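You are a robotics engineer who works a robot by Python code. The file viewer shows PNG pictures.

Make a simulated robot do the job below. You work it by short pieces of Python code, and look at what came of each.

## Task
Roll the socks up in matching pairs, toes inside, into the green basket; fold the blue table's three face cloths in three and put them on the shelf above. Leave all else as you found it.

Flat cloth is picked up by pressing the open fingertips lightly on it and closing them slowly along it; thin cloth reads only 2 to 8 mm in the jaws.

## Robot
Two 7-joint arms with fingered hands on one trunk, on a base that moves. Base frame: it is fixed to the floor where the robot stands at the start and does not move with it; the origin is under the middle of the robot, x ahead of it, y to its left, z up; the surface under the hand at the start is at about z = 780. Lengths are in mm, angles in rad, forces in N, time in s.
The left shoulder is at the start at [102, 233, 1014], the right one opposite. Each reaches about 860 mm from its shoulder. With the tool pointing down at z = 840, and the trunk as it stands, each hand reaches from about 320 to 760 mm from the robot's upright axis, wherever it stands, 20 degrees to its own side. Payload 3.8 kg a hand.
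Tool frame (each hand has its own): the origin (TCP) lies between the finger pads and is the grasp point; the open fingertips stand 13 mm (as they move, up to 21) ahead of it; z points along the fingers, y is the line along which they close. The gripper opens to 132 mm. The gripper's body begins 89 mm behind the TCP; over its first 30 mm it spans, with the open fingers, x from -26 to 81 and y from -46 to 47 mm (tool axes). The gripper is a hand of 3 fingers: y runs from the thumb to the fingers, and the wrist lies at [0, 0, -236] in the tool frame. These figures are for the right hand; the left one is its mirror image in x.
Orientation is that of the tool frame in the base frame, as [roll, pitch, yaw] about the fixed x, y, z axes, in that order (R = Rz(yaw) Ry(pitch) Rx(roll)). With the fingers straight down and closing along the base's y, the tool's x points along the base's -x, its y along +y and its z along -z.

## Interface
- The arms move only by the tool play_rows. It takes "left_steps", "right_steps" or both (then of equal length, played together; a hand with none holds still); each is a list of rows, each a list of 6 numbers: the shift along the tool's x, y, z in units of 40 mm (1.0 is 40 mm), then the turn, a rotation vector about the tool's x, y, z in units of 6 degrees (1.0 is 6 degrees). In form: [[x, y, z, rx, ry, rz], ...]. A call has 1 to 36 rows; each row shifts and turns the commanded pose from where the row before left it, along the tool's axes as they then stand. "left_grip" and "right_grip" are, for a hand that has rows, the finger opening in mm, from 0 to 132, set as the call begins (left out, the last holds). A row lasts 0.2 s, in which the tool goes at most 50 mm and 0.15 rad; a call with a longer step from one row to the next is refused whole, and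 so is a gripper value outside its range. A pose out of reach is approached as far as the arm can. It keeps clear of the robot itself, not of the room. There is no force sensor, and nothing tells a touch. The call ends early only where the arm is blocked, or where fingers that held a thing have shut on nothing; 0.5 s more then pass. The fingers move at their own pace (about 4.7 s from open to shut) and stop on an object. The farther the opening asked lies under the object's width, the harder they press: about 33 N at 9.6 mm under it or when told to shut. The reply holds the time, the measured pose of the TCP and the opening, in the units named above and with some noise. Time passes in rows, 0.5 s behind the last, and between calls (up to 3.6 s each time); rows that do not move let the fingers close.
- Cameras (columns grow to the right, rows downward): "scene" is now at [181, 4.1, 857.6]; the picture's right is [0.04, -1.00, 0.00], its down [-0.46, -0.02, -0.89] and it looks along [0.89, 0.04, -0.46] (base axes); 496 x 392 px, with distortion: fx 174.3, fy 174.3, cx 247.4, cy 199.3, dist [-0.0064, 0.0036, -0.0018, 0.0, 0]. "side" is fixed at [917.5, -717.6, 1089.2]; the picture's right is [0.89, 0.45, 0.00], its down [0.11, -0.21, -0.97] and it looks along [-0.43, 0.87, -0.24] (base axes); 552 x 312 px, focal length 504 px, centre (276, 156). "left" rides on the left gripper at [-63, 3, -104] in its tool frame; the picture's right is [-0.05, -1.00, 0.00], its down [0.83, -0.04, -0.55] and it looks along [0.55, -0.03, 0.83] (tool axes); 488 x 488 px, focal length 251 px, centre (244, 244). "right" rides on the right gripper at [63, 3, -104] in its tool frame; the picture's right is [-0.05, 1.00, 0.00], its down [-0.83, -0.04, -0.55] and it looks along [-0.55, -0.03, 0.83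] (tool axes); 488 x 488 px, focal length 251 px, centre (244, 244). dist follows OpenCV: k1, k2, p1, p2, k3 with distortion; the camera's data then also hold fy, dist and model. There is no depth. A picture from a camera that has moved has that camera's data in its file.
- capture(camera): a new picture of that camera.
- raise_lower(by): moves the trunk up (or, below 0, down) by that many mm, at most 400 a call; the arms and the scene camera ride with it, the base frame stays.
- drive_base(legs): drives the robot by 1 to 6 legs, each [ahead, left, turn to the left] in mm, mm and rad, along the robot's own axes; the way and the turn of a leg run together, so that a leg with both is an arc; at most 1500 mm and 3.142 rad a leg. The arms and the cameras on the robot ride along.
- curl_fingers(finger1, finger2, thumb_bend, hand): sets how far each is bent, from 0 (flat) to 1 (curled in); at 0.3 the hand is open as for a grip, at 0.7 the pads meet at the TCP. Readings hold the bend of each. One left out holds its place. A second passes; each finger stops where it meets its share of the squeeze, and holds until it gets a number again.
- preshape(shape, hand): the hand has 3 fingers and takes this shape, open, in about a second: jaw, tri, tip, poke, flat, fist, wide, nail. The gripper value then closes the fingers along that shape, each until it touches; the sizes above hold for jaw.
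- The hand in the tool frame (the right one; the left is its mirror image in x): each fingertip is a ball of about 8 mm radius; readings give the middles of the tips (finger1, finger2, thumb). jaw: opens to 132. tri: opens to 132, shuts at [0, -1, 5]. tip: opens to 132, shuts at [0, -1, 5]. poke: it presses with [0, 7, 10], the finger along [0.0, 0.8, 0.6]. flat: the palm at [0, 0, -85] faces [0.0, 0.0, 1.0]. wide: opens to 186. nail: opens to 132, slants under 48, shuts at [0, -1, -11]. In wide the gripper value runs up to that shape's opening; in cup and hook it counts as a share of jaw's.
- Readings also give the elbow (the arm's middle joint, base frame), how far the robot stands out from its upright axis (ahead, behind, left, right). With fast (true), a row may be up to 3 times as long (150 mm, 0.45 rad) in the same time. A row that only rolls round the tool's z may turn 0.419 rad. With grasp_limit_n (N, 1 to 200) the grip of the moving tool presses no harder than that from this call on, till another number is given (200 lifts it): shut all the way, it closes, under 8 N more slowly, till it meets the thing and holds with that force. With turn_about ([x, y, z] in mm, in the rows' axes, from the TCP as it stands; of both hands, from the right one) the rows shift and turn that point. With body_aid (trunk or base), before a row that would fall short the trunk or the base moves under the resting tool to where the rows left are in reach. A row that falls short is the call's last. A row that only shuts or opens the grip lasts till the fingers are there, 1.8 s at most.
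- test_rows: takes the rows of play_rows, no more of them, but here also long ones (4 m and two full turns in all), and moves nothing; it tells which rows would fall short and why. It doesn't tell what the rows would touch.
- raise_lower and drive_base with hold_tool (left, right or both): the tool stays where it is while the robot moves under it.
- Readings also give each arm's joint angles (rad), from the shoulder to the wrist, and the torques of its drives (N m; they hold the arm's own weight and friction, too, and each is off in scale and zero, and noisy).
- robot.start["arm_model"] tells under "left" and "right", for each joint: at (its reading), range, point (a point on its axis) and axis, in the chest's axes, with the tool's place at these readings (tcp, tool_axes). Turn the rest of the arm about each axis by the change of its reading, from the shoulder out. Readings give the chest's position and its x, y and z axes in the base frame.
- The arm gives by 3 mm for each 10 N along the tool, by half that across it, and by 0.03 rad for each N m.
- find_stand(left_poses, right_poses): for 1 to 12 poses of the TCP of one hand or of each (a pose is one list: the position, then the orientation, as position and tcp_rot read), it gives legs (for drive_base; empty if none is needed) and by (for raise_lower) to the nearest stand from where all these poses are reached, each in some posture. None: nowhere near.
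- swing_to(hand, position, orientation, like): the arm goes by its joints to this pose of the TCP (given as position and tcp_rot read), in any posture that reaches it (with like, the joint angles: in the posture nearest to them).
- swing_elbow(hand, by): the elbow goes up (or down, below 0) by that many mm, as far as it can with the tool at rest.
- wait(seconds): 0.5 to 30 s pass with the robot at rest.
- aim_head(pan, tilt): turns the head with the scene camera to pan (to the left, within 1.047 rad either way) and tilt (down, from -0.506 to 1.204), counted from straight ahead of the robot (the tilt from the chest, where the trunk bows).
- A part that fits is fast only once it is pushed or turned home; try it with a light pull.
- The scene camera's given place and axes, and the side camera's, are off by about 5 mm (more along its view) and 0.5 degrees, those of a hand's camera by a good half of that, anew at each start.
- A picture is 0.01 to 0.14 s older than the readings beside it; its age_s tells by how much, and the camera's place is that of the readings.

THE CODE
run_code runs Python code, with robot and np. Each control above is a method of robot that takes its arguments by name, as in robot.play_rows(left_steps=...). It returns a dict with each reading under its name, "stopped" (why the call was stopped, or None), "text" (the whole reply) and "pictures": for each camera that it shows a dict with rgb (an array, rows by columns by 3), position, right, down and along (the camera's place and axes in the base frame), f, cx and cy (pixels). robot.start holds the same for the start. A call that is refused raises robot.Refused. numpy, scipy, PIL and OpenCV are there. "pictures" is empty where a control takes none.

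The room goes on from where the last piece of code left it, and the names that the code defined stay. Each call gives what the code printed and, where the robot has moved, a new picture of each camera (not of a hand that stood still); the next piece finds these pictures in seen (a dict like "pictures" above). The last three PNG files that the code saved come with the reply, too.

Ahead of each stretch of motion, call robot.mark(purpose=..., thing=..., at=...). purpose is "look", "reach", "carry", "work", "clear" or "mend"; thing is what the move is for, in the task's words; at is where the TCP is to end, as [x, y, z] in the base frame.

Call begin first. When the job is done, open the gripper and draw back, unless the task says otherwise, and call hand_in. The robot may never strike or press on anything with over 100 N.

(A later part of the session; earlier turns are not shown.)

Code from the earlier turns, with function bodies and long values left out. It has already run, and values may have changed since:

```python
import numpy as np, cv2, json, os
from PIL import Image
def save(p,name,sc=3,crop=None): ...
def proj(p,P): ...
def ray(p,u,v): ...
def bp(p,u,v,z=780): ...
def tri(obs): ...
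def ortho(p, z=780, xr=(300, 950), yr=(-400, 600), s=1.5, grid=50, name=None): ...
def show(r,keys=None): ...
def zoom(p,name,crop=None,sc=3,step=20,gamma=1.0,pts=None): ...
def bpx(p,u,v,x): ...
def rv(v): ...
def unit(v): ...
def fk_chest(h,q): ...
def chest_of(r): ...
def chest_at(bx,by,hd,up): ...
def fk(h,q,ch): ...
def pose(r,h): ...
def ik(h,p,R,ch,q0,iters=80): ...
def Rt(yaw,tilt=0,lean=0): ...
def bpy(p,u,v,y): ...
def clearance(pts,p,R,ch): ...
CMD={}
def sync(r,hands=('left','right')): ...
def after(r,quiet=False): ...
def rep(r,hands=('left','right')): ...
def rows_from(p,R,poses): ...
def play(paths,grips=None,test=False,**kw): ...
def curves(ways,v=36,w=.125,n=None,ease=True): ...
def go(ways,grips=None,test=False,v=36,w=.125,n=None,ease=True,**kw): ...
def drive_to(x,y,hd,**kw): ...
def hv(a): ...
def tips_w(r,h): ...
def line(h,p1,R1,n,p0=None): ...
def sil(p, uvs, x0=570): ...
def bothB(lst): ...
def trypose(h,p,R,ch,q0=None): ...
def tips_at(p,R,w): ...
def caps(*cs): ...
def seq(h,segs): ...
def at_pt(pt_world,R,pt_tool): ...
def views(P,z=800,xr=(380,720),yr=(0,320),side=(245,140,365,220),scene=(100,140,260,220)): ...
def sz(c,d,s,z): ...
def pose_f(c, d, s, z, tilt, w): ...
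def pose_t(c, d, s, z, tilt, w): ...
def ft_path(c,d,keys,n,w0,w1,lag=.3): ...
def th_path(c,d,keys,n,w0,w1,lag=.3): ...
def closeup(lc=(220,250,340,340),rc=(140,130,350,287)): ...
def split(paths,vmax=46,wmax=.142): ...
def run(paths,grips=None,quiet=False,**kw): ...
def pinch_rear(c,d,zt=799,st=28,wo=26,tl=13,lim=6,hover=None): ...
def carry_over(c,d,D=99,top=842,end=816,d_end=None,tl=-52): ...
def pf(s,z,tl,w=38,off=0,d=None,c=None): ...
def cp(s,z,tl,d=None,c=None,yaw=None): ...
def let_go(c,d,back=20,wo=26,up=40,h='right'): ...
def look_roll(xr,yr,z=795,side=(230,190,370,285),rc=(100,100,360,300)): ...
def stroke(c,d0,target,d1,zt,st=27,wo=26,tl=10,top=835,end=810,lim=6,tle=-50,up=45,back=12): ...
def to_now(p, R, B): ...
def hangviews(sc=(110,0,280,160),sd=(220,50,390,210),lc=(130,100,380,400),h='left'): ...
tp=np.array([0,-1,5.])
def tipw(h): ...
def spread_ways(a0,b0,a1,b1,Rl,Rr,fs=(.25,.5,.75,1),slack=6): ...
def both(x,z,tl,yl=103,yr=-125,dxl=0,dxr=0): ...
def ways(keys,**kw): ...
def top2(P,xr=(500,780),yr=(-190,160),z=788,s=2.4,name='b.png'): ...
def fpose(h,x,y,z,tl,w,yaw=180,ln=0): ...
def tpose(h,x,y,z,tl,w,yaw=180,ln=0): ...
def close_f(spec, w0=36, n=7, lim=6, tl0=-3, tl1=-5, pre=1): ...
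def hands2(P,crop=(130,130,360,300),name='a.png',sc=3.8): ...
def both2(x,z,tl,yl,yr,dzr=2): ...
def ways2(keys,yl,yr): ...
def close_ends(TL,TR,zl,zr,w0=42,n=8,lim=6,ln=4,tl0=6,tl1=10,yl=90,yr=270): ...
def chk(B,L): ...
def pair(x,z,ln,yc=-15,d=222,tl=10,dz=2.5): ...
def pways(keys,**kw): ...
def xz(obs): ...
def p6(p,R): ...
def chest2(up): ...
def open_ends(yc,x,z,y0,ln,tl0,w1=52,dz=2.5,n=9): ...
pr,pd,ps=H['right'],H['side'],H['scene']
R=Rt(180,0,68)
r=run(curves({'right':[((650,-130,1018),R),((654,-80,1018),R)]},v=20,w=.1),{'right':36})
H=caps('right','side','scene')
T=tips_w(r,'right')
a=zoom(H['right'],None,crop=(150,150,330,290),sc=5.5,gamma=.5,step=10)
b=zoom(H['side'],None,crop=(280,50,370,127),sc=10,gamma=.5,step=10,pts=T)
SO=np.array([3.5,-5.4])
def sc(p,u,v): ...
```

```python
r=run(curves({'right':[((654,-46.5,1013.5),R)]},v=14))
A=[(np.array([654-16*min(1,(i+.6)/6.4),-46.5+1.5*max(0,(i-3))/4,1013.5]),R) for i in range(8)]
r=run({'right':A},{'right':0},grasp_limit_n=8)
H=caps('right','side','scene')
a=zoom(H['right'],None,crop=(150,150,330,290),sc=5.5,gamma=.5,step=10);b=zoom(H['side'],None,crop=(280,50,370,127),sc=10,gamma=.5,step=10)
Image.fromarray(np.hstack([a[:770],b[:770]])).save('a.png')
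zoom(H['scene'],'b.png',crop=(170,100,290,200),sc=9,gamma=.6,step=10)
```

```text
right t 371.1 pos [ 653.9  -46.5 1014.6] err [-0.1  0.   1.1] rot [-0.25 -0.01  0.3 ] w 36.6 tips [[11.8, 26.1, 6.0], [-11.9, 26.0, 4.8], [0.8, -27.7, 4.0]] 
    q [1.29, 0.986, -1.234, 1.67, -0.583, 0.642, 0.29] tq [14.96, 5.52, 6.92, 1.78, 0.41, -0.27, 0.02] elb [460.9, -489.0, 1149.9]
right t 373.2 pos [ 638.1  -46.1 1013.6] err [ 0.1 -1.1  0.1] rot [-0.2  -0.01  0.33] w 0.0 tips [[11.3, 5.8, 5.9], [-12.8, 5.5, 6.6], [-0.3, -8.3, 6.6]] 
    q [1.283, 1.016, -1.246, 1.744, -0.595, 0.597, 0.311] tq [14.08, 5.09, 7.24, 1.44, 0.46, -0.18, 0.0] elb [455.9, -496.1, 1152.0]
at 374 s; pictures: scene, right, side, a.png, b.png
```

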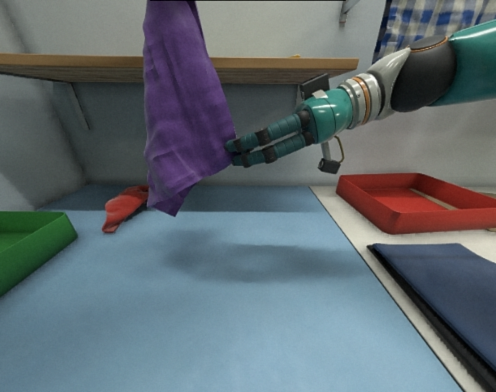

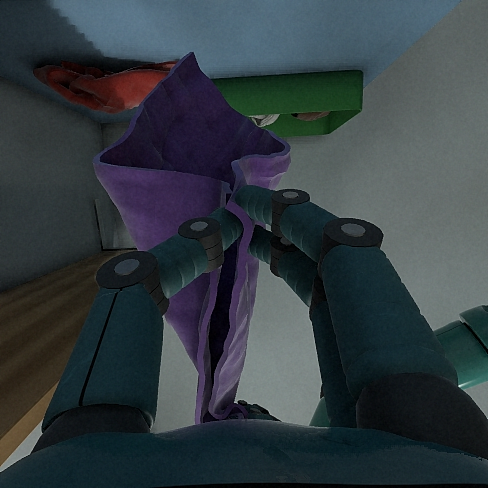

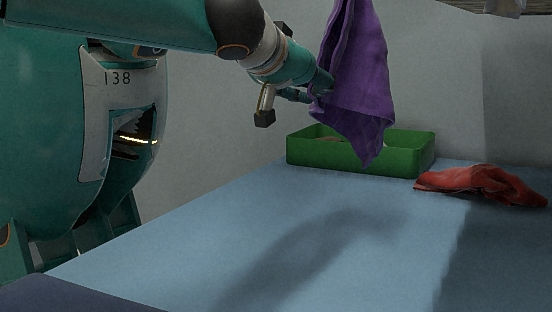

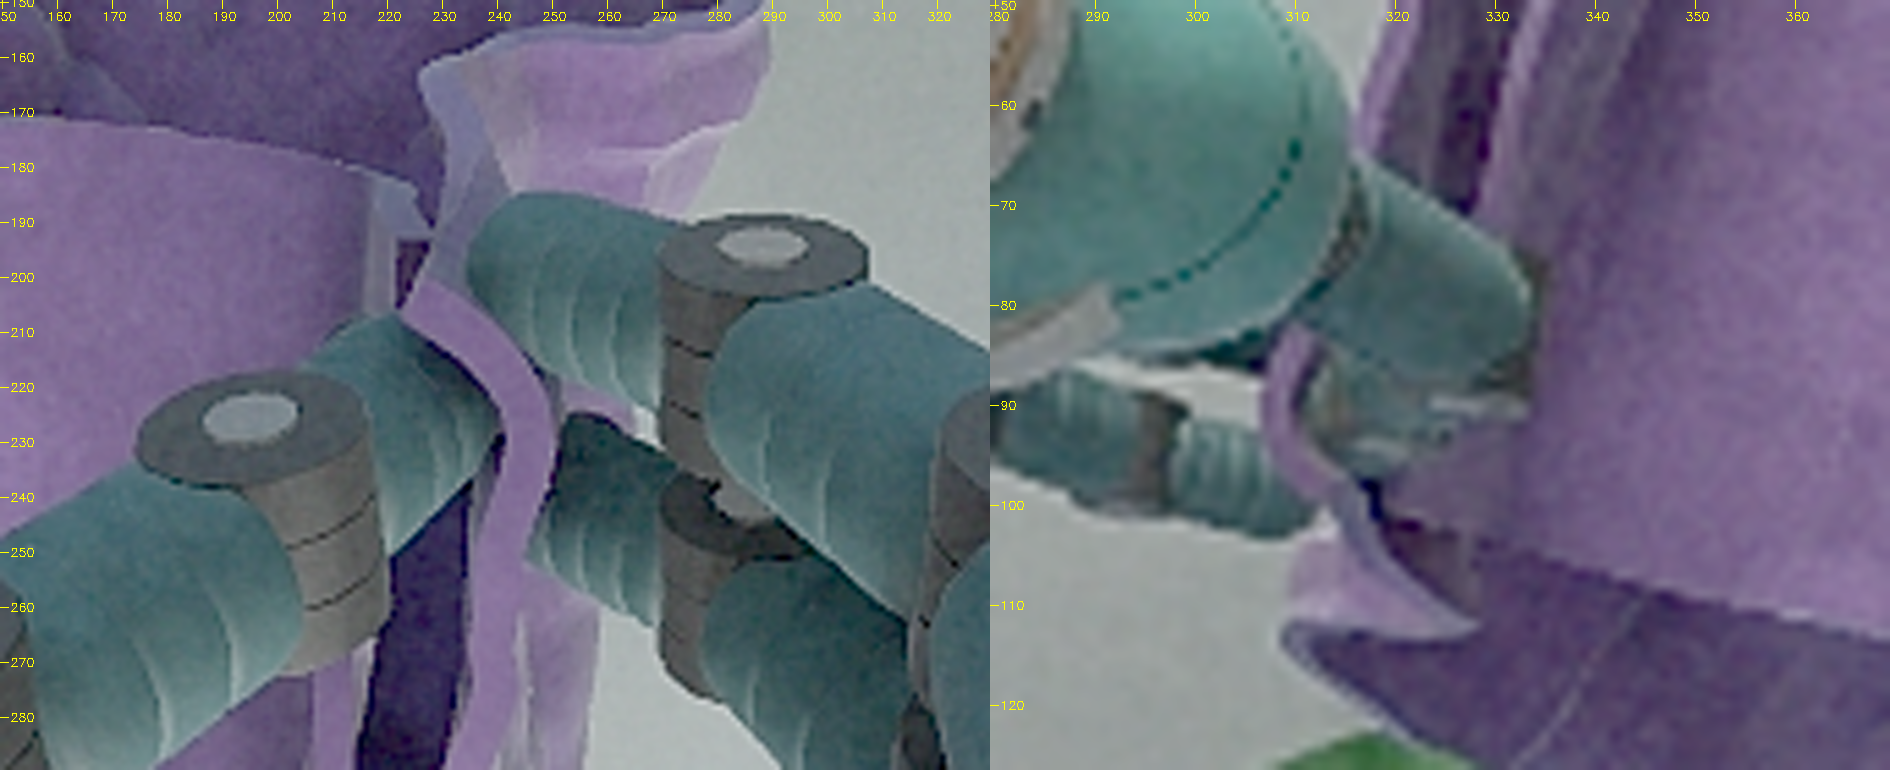

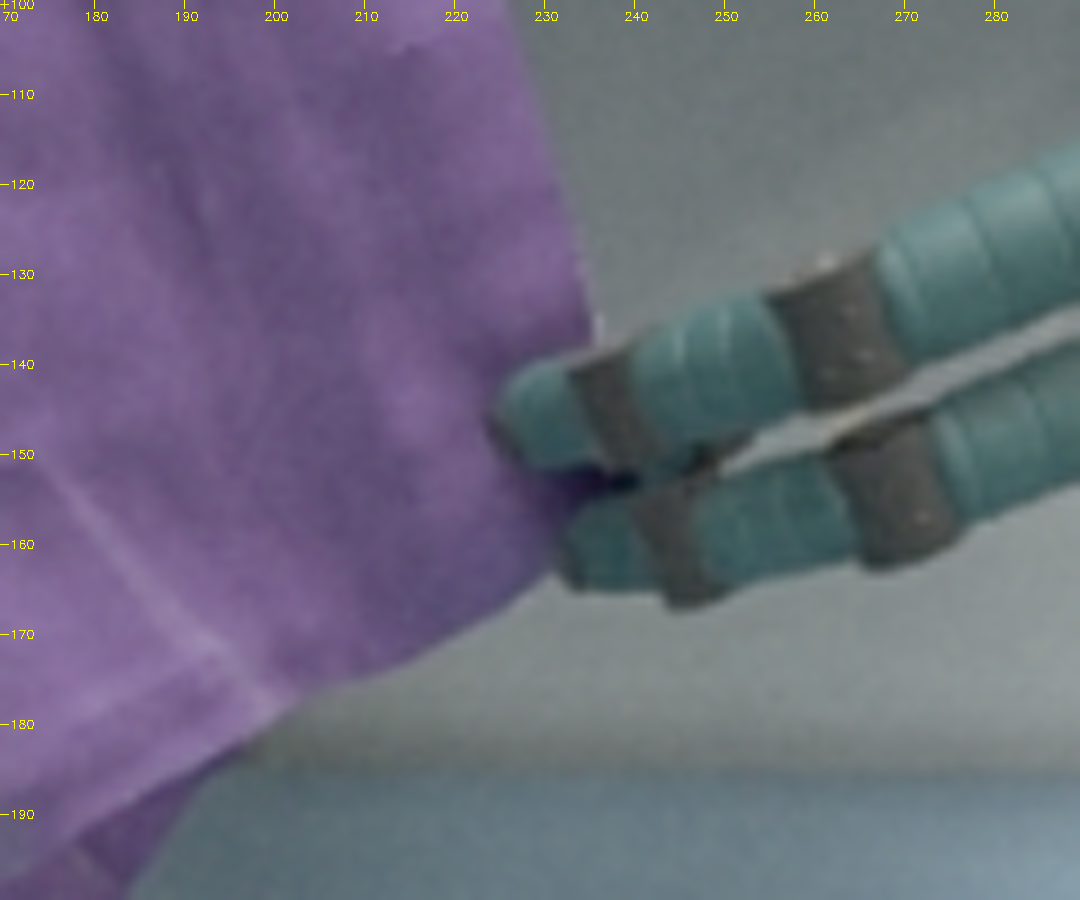

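```python
robot.mark(purpose='work',thing='purple face cloth: open it out',at=[735,37,1045])
a0,b0=tipw('left'),tipw('right');print(np.linalg.norm(a0-b0))
W=spread_ways(a0,b0,np.array([735,37,1045.]),np.array([735,-155,1045.]),lambda f:Rt(140+50*f,28*f,16-22*f),lambda f:Rt(180,28*f,68-62*f),slack=7)
r=run(curves(W,v=22,w=.1))
P=caps('left','right','scene','side')
zoom(P['side'],'a.png',crop=(290,10,440,270),sc=4.5,gamma=.6)
zoom(P['scene'],'b.png',crop=(150,50,350,250),sc=5,gamma=.7)
```

```text
195.14587880579228
left t 377.3 pos [ 732.7   36.5 1049. ] err [ 0.96 -0.46  0.08] rot [0.   0.15 0.34] w 0.0 tips [[-10.7, 7.2, 5.2], [12.3, 5.2, 7.1], [0.7, -12.5, 3.5]] 
    q [1.89, 0.909, -1.552, 1.761, -1.761, 1.211, 1.466] tq [15.09, 4.56, 6.94, -2.09, -0.51, 0.01, -0.03] elb [484.0, 304.8, 1301.3]
right t 377.3 pos [ 732.4 -156.6 1048.8] err [ 0.62 -1.08 -0.12] rot [-0.14 -0.32  0.08] w 0.0 tips [[12.5, 4.0, 5.6], [-11.5, 4.1, 6.4], [-0.5, -8.2, 4.9]] 
    q [2.155, 0.939, -1.944, 1.784, -1.553, 0.86, 1.283] tq [15.1, 3.22, 5.94, -1.82, -0.33, 0.04, -0.06] elb [460.8, -411.0, 1362.9]
at 378 s; pictures: scene, right, left, side, a.png, b.png
```

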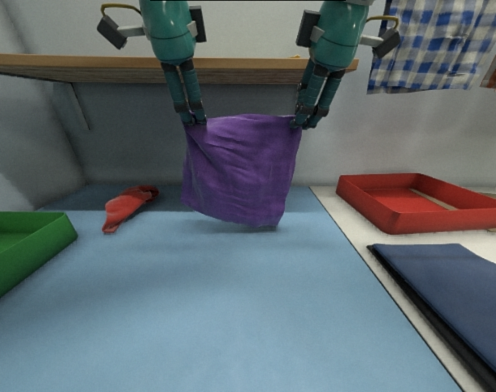

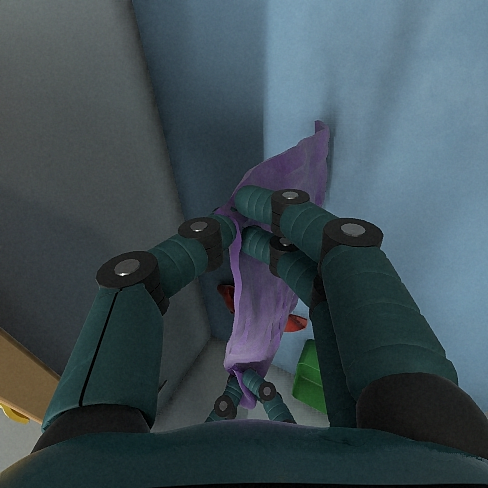

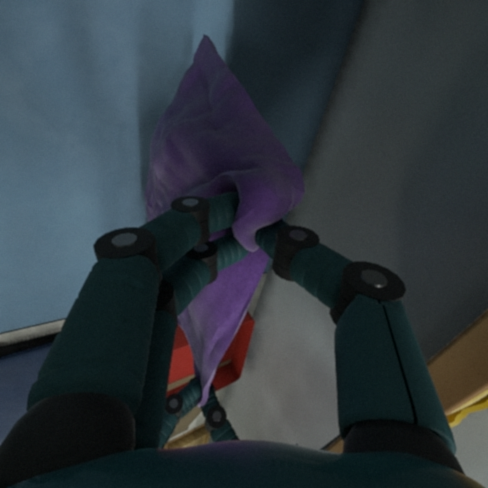

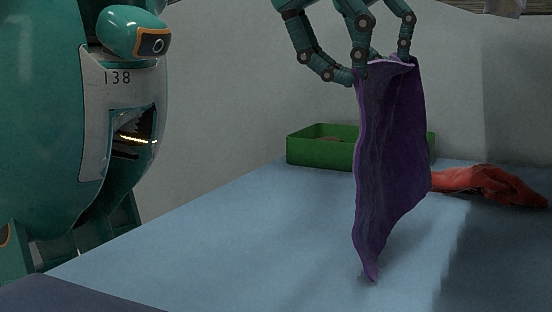

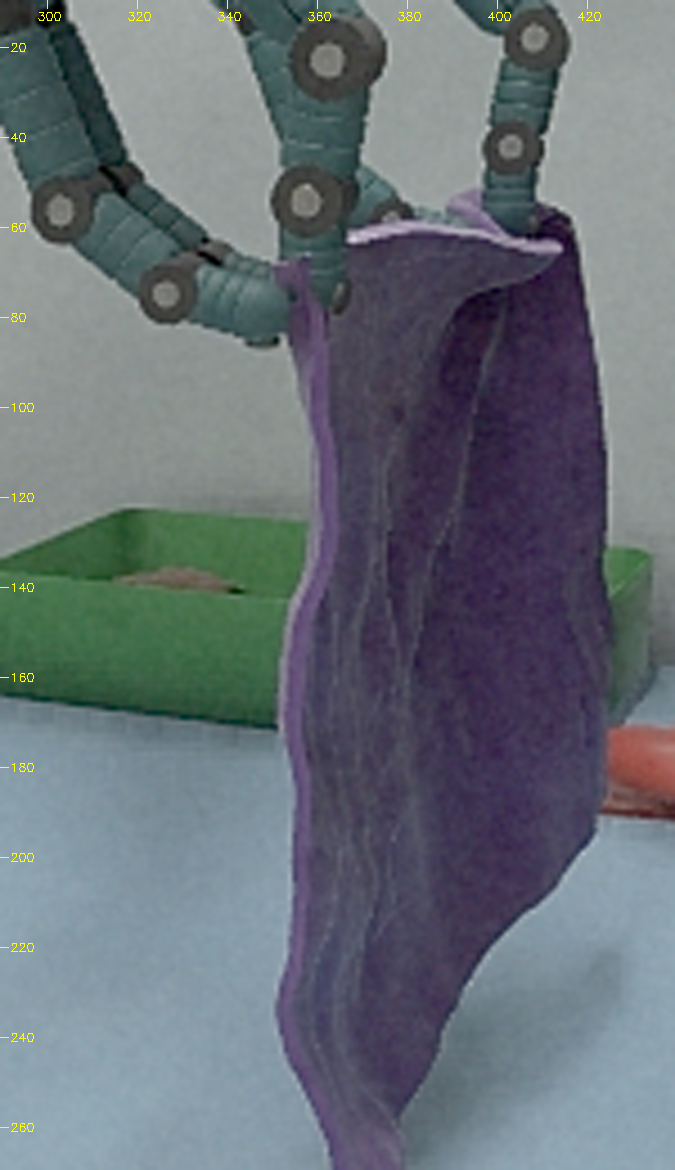

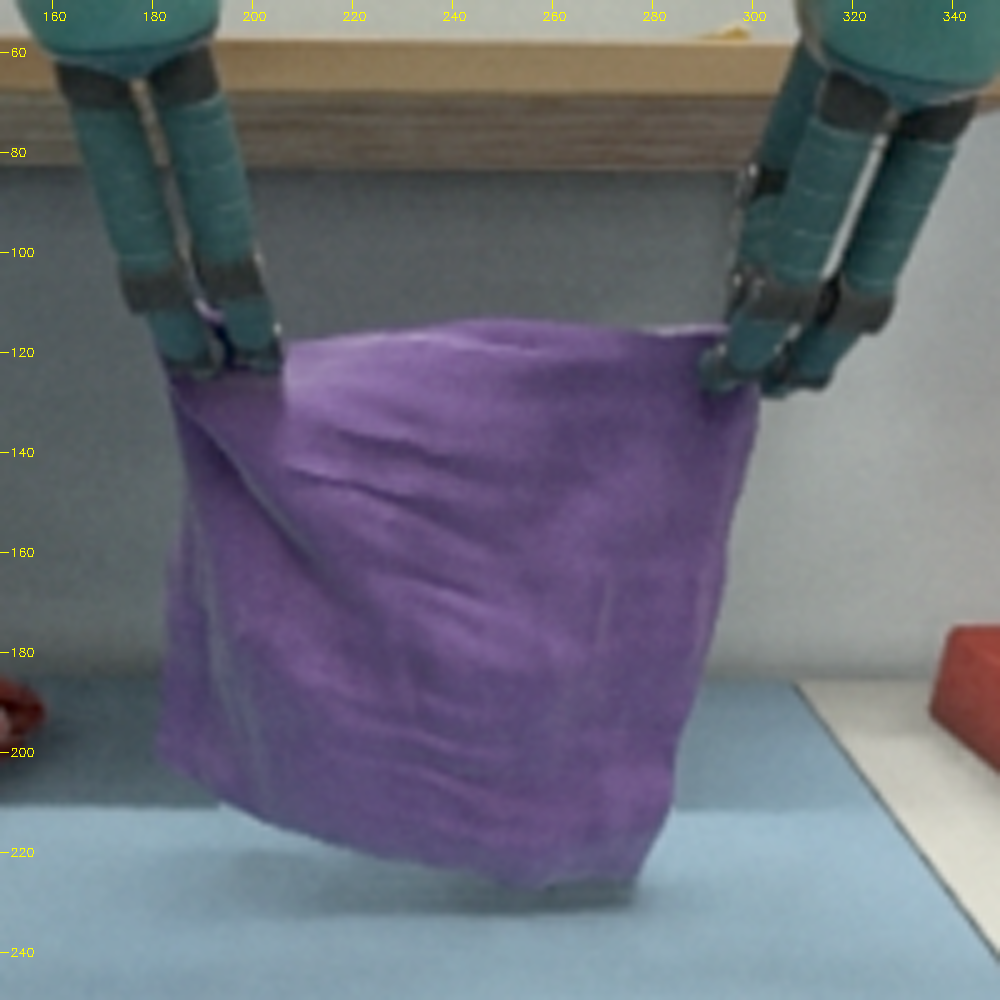

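```python
br=tri([sc(P['scene'],277,226),(P['side'],372,283),(P['right'],319,121)]);bl=tri([sc(P['scene'],181,200),(P['side'],421.5,194),(P['left'],207,35)])
print(br,bl,np.linalg.norm(br[0]-bl[0]));print(tipw('left'),tipw('right'),np.linalg.norm(br[0]-tipw('right')),np.linalg.norm(bl[0]-tipw('left')),np.linalg.norm(br[0]-tipw('left')),np.linalg.norm(bl[0]-tipw('right')))
a=zoom(P['left'],None,crop=(130,20,350,420),sc=3,gamma=.45);b=zoom(P['right'],None,crop=(170,100,350,420),sc=3.75,gamma=.45)
Image.fromarray(np.hstack([a[:1200],b[:1200]])).save('a.png')
zoom(P['side'],'b.png',crop=(335,40,435,110),sc=12,gamma=.5)
```

```text
(array([ 765.61, -143.21,  787.4 ]), [4.115985363439346, 3.946486734159541, 4.6286390961374755]) (array([783.86, 111.77, 843.95]), [14.793165254661531, 16.572216388025424, 6.685898933832015]) 261.81285575692266
[ 735.   37. 1045.] [ 735. -155. 1045.] 259.6799408560409 219.99737084350747 315.86714744161577 337.59938926477537
at 378 s; pictures: a.png, b.png
```

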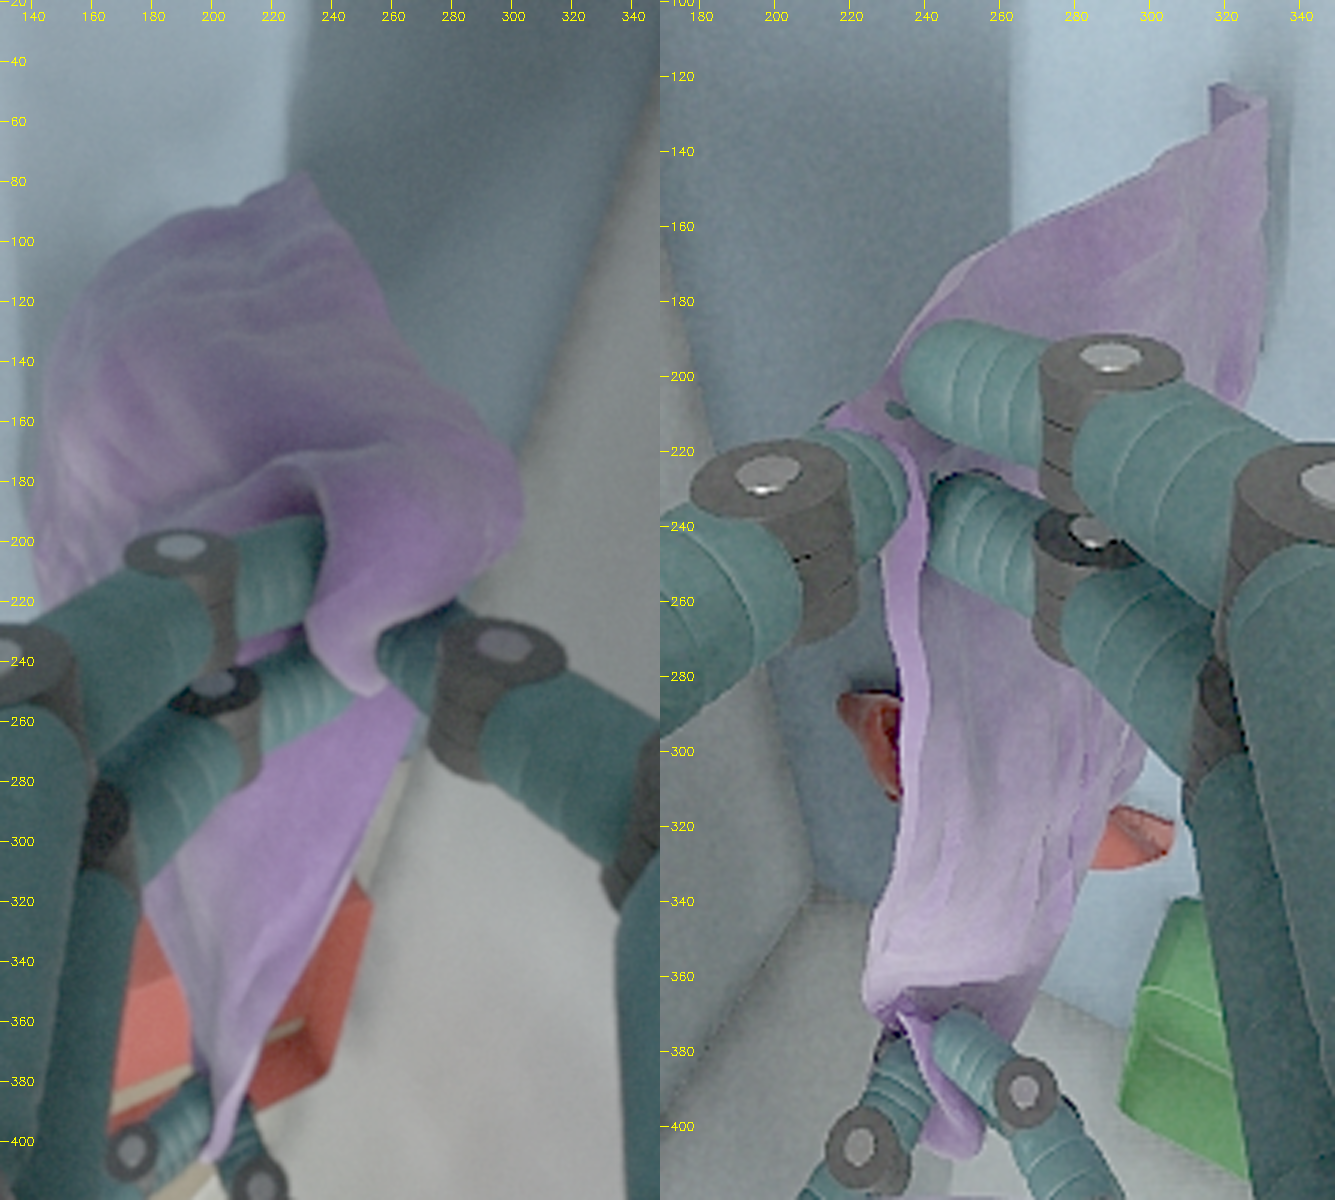

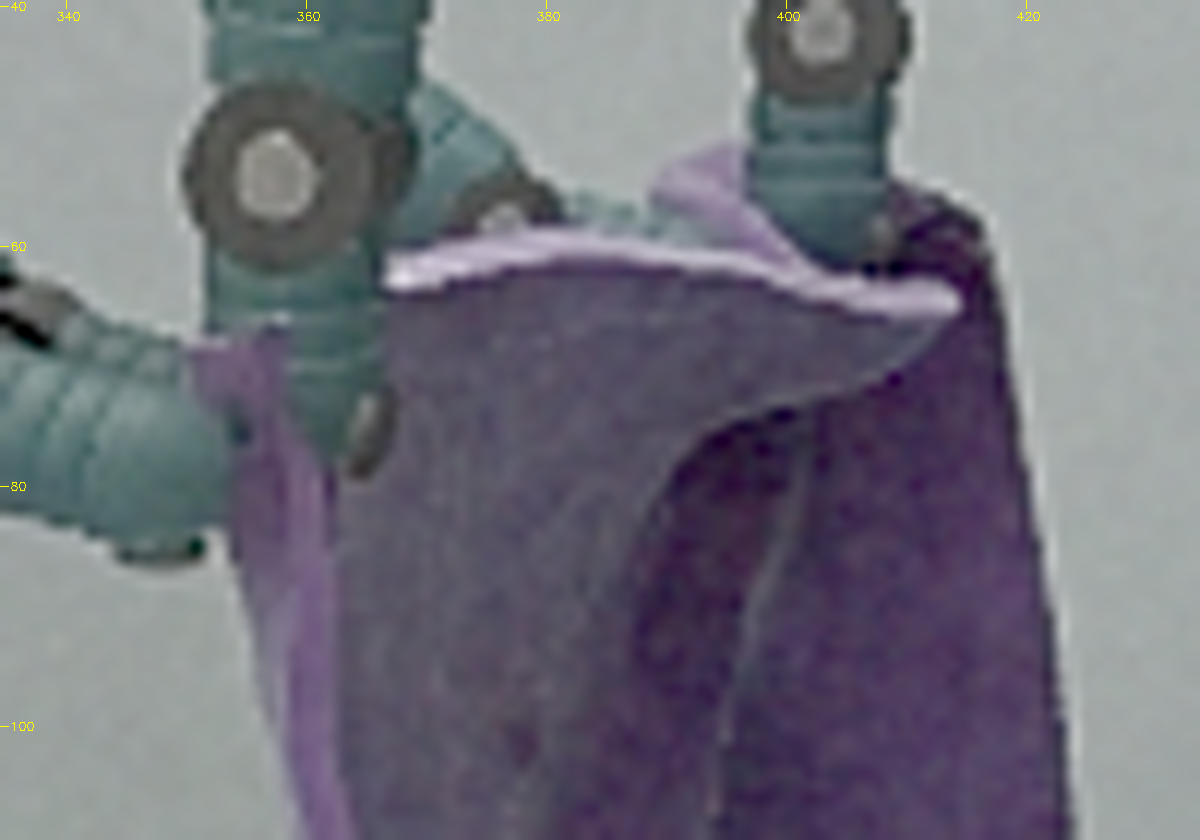

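```python
robot.mark(purpose='work',thing='purple face cloth: lay it flat',at=[570,36,845])
def ways3(KL,KR,yl,yr,yawl,yawr,lnl=-6,lnr=6):
    return {'left':[at_pt([x,yl,z],Rt(yawl,t,lnl),tp) for x,z,t in KL],'right':[at_pt([x,yr,z],Rt(yawr,t,lnr),tp) for x,z,t in KR]}
W=ways3([(748,1012,30),(726,990,30),(680,960,27),(620,898,20),(572,845,5)],[(745,1042,30),(720,1022,30),(668,990,27),(603,926,20),(556,872,5)],35,-154,190,180)
r=run(curves(W,v=17,w=.1))
P=caps('left','right','scene','side')
zoom(P['side'],'a.png',crop=(220,130,460,300),sc=6,gamma=.6)
top2(P,xr=(500,800),yr=(-220,150),z=786,s=2.3)
```

```text
left t 382.5 pos [571.   35.1 851.4] err [ 0.5  -0.17  1.53] rot [0.15 0.05 0.14] w 0.0 tips [[-12.1, 7.6, 5.9], [12.3, 5.2, 7.1], [-1.0, -11.1, 3.5]] 
    q [1.597, 0.874, -1.691, 2.018, -1.805, 1.058, 1.7] tq [12.62, 3.67, 5.71, -0.3, -0.1, 0.02, -0.01] elb [493.0, 323.0, 1209.1]
right t 382.5 pos [ 554.6 -154.1  877.7] err [0.03 0.42 0.83] rot [ 0.01 -0.08  0.2 ] w 0.0 tips [[12.5, 4.0, 5.6], [-11.5, 4.1, 6.4], [-0.5, -8.2, 4.9]] 
    q [1.955, 0.857, -2.056, 2.1, -1.642, 0.757, 1.593] tq [13.08, 2.91, 4.61, 0.05, -0.21, 0.01, 0.01] elb [492.0, -405.0, 1303.0]
at 383 s; pictures: scene, right, left, side, a.png, b.png
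```

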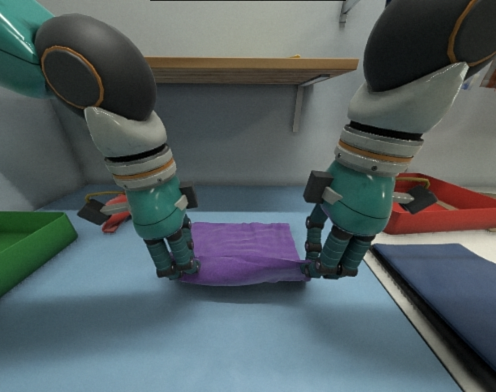

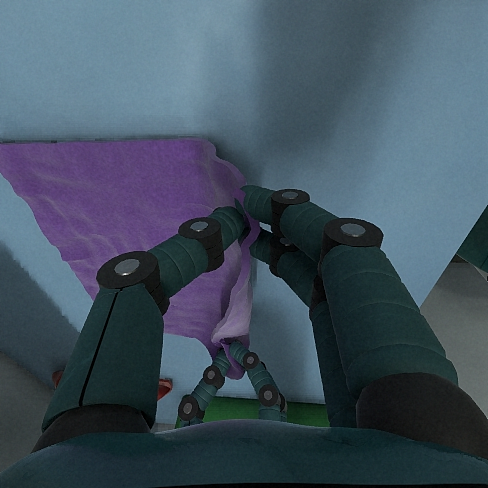

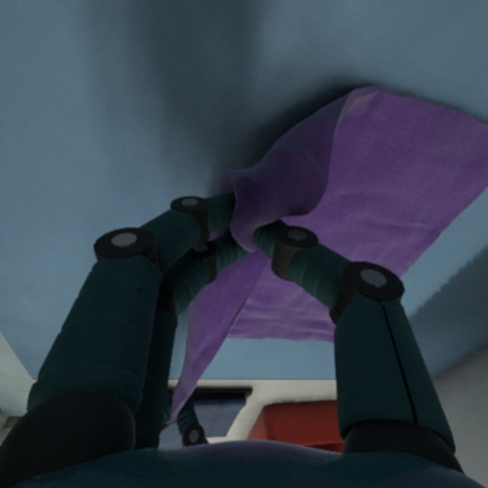

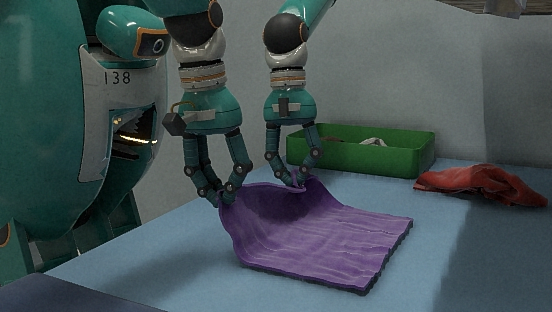

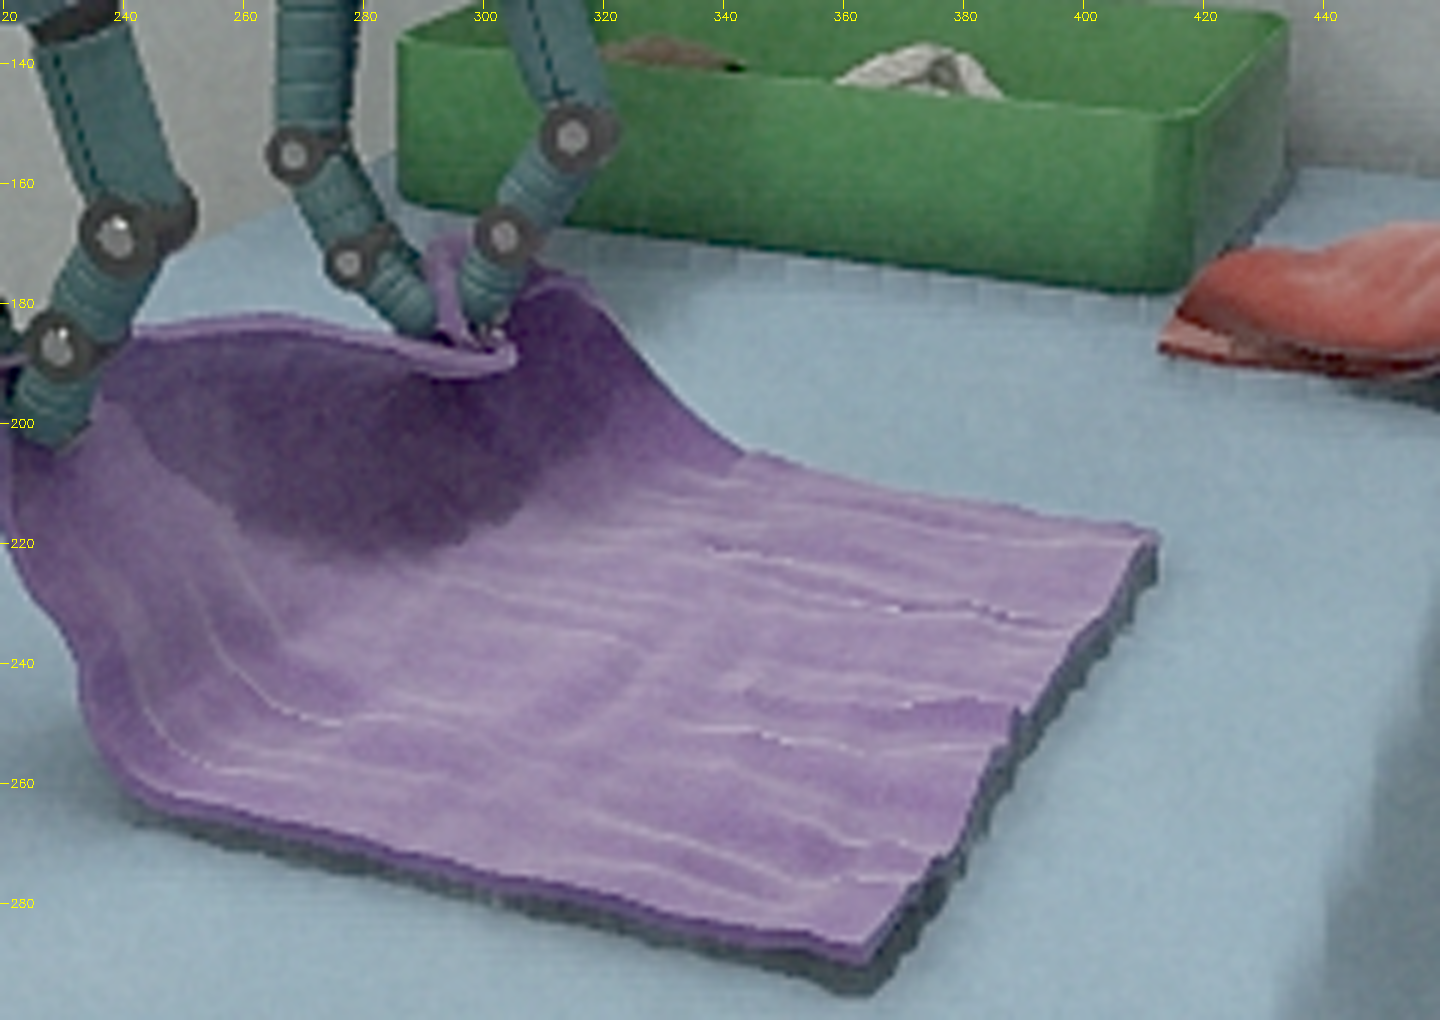

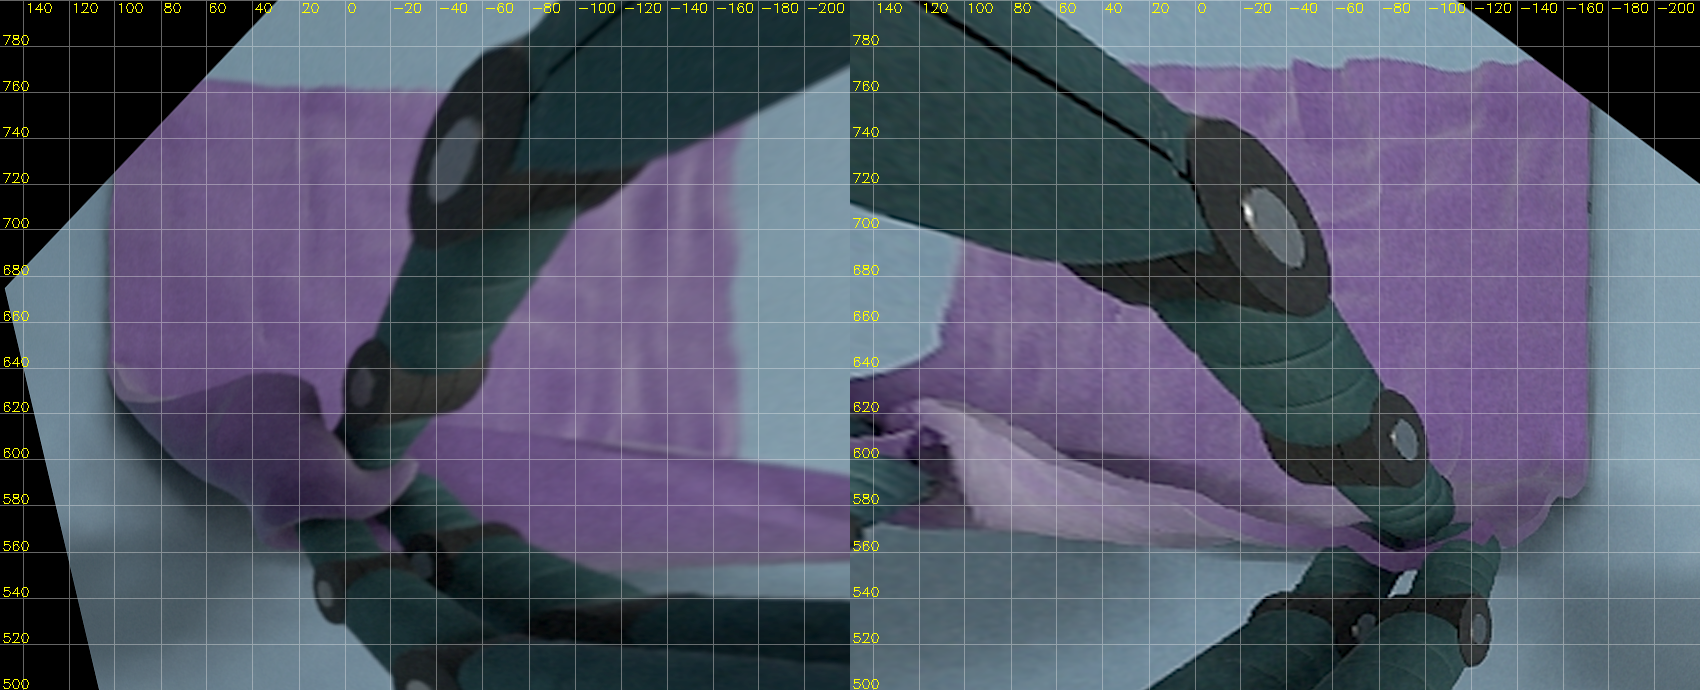

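```python
W=ways3([(556,820,6),(543,800,8)],[(530,838,3),(513,804,2)],46,-155,190,180,lnl=-4,lnr=4)
r=run(curves(W,v=10,w=.1))
robot.mark(purpose='clear',thing='purple face cloth: let the bunched corner open',at=[520,75,850])
A=[tpose('left',551-4*(i+1)/7,46+10*(i+1)/7,801+14*(i+1)/7,8-4*(i+1)/7,min(38,5.6*(i+1.3)),188,-4) for i in range(7)]
keep=CMD['left'];CMD['left']=A[-1]
Bq=curves({'left':[((520,72,850),Rt(180,2,0))]},v=12)['left'];CMD['left']=keep
r=run({'left':A+Bq},{'left':37})
P=caps('left','right','scene','side')
zoom(P['side'],'a.png',crop=(180,130,420,300),sc=6,gamma=.6)
top2(P,xr=(460,800),yr=(-220,150),z=786,s=2.3)
```

```text
left t 385.2 pos [541.3  45.8 805.6] err [ 0.02 -0.25  0.8 ] rot [-0.44  0.09  0.28] w 0.0 tips [[-12.1, 7.6, 5.9], [12.3, 5.2, 7.1], [-1.0, -11.1, 3.5]] 
    q [1.522, 0.836, -1.766, 2.087, -2.026, 1.07, 1.871] tq [12.79, 4.34, 4.98, 0.16, -0.18, 0.55, 0.01] elb [494.9, 320.1, 1180.9]
right t 385.2 pos [ 511.8 -154.3  808.8] err [-0.03  1.05 -0.15] rot [ 0.03 -0.3  -0.07] w 0.0 tips [[12.5, 4.0, 5.6], [-11.5, 4.1, 6.4], [-0.5, -8.2, 4.9]] 
    q [1.82, 0.744, -2.108, 2.11, -1.85, 0.738, 1.794] tq [13.61, 4.15, 3.56, 1.57, 0.16, 0.46, -0.03] elb [511.0, -383.9, 1255.1]
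left t 387.9 pos [520.2  71.9 851.1] err [ 0.2 -0.1  1.1] rot [-0.13  0.11 -0.11] w 38.2 tips [[-11.9, 26.6, 5.3], [11.6, 26.6, 4.5], [0.1, -28.2, 4.3]] 
    q [1.639, 0.937, -1.765, 2.164, -1.778, 1.112, 1.597] tq [12.73, 3.88, 6.05, 0.43, -0.07, -0.03, -0.03] elb [486.1, 336.9, 1224.0]
at 388 s; pictures: scene, right, left, side, a.png, b.png
```

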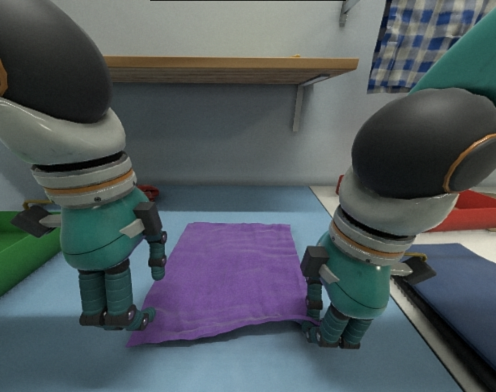

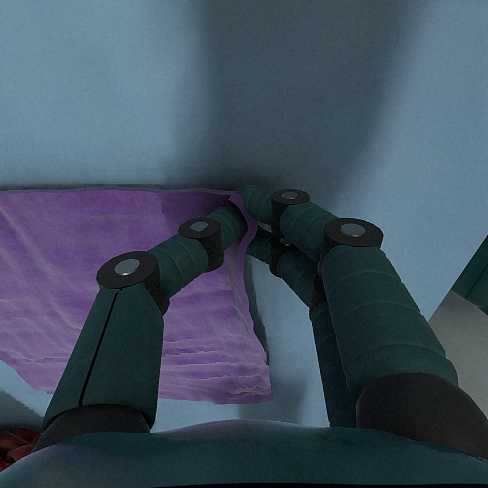

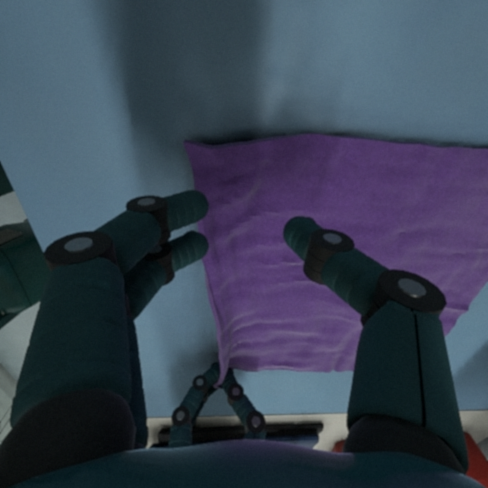

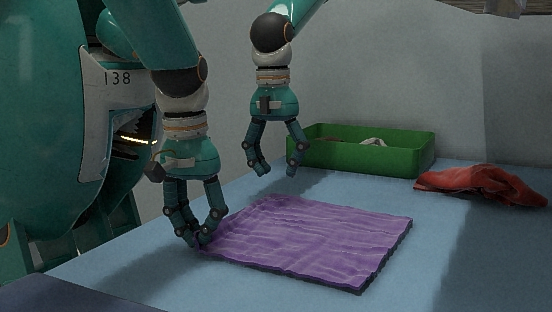

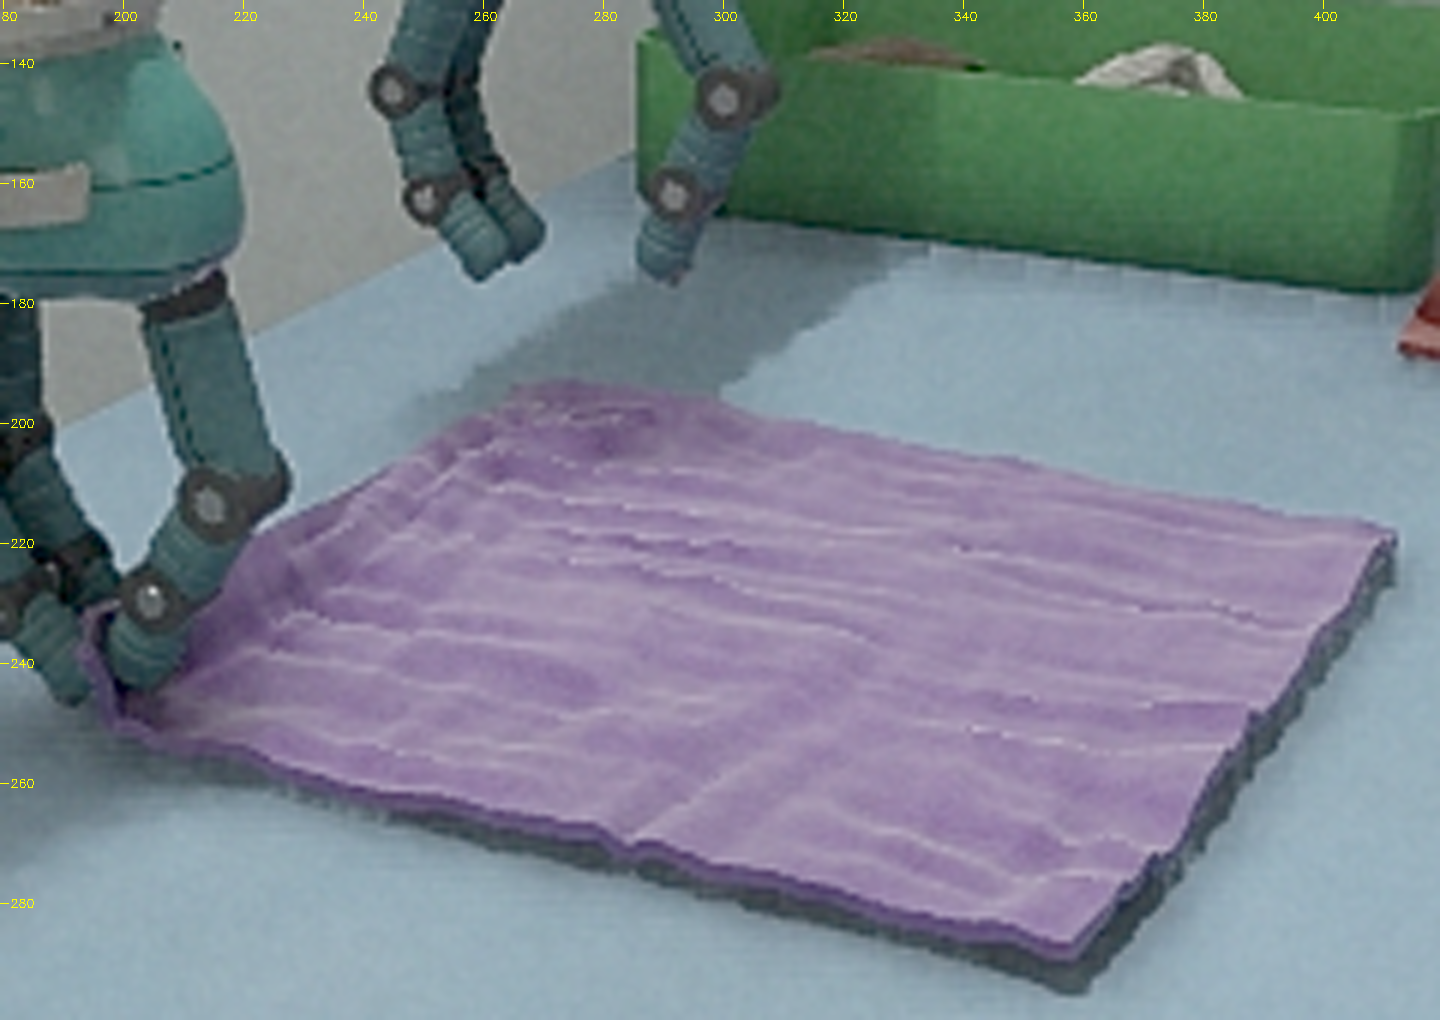

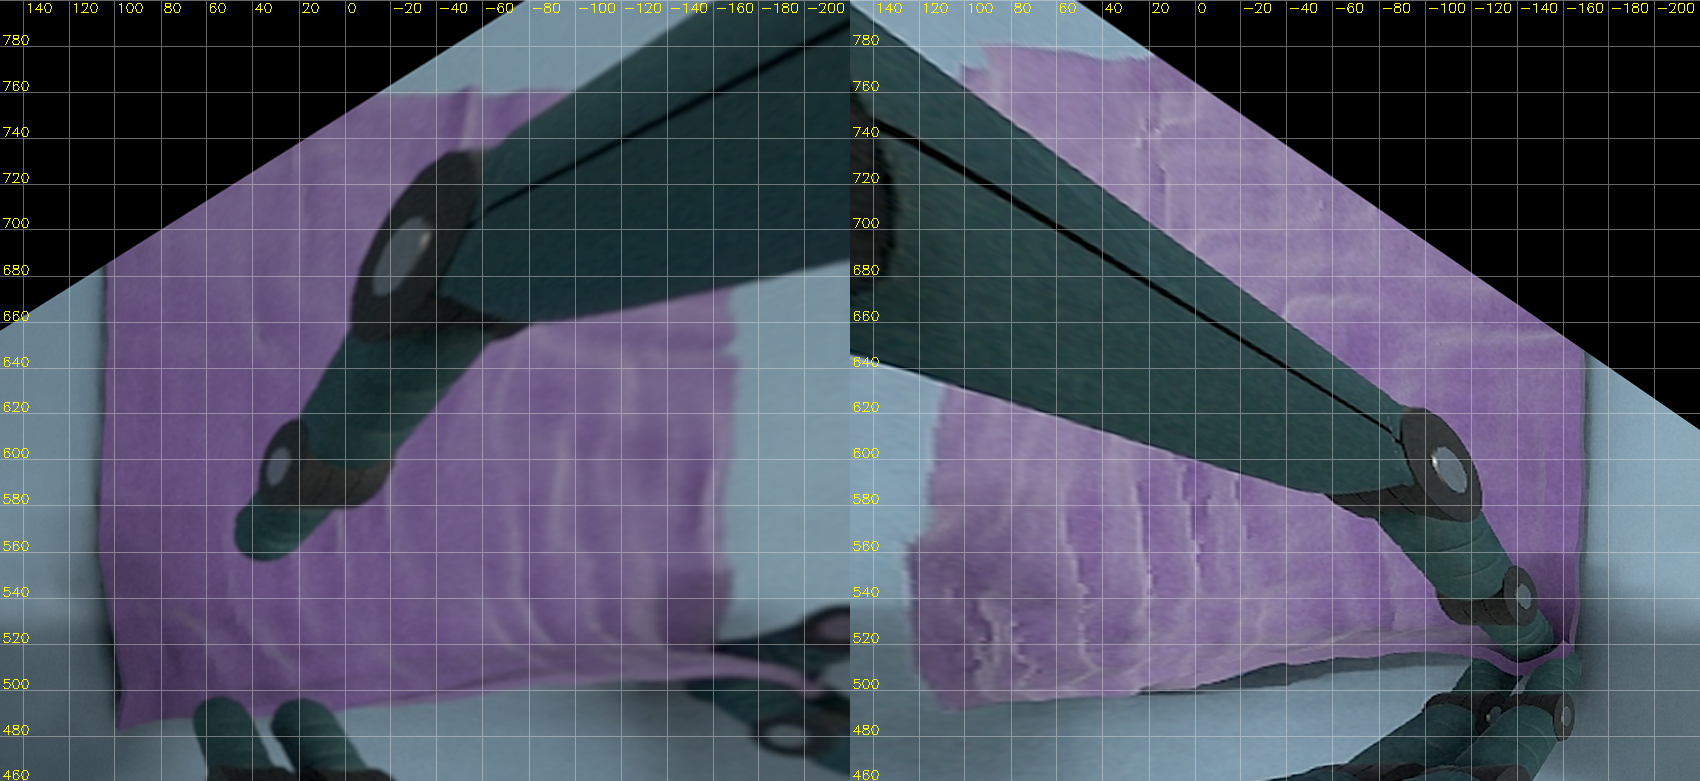

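```python
robot.mark(purpose='reach',thing='purple face cloth (near left corner)',at=[504,79,792])
W={'left':[tpose('left',530,79,808,1,33,182),tpose('left',530,79,787.5,1,33,182)]}
r=run(curves(W,v=12),{'left':33});print(tips_w(r,'left'))
P=caps('left');zoom(P['left'],'a.png',crop=(130,120,360,320),sc=4,gamma=.5)
```

```text
left t 389.5 pos [505.   78.  793.4] err [ 0.55 -0.11  2.15] rot [0.01 0.12 0.29] w 33.8 tips [[-12.4, 23.8, 5.1], [12.7, 23.4, 4.9], [1.0, -26.1, 3.8]] 
    q [1.511, 0.888, -1.81, 2.121, -1.922, 1.07, 1.663] tq [11.17, 3.09, 4.61, 1.11, -0.08, -0.15, 0.04] elb [487.0, 335.9, 1181.1]
[[480.93  89.68 787.86]
 [482.08  64.6  788.11]
 [531.18  77.77 790.06]]
at 389 s; pictures: scene, left, side, a.png
```

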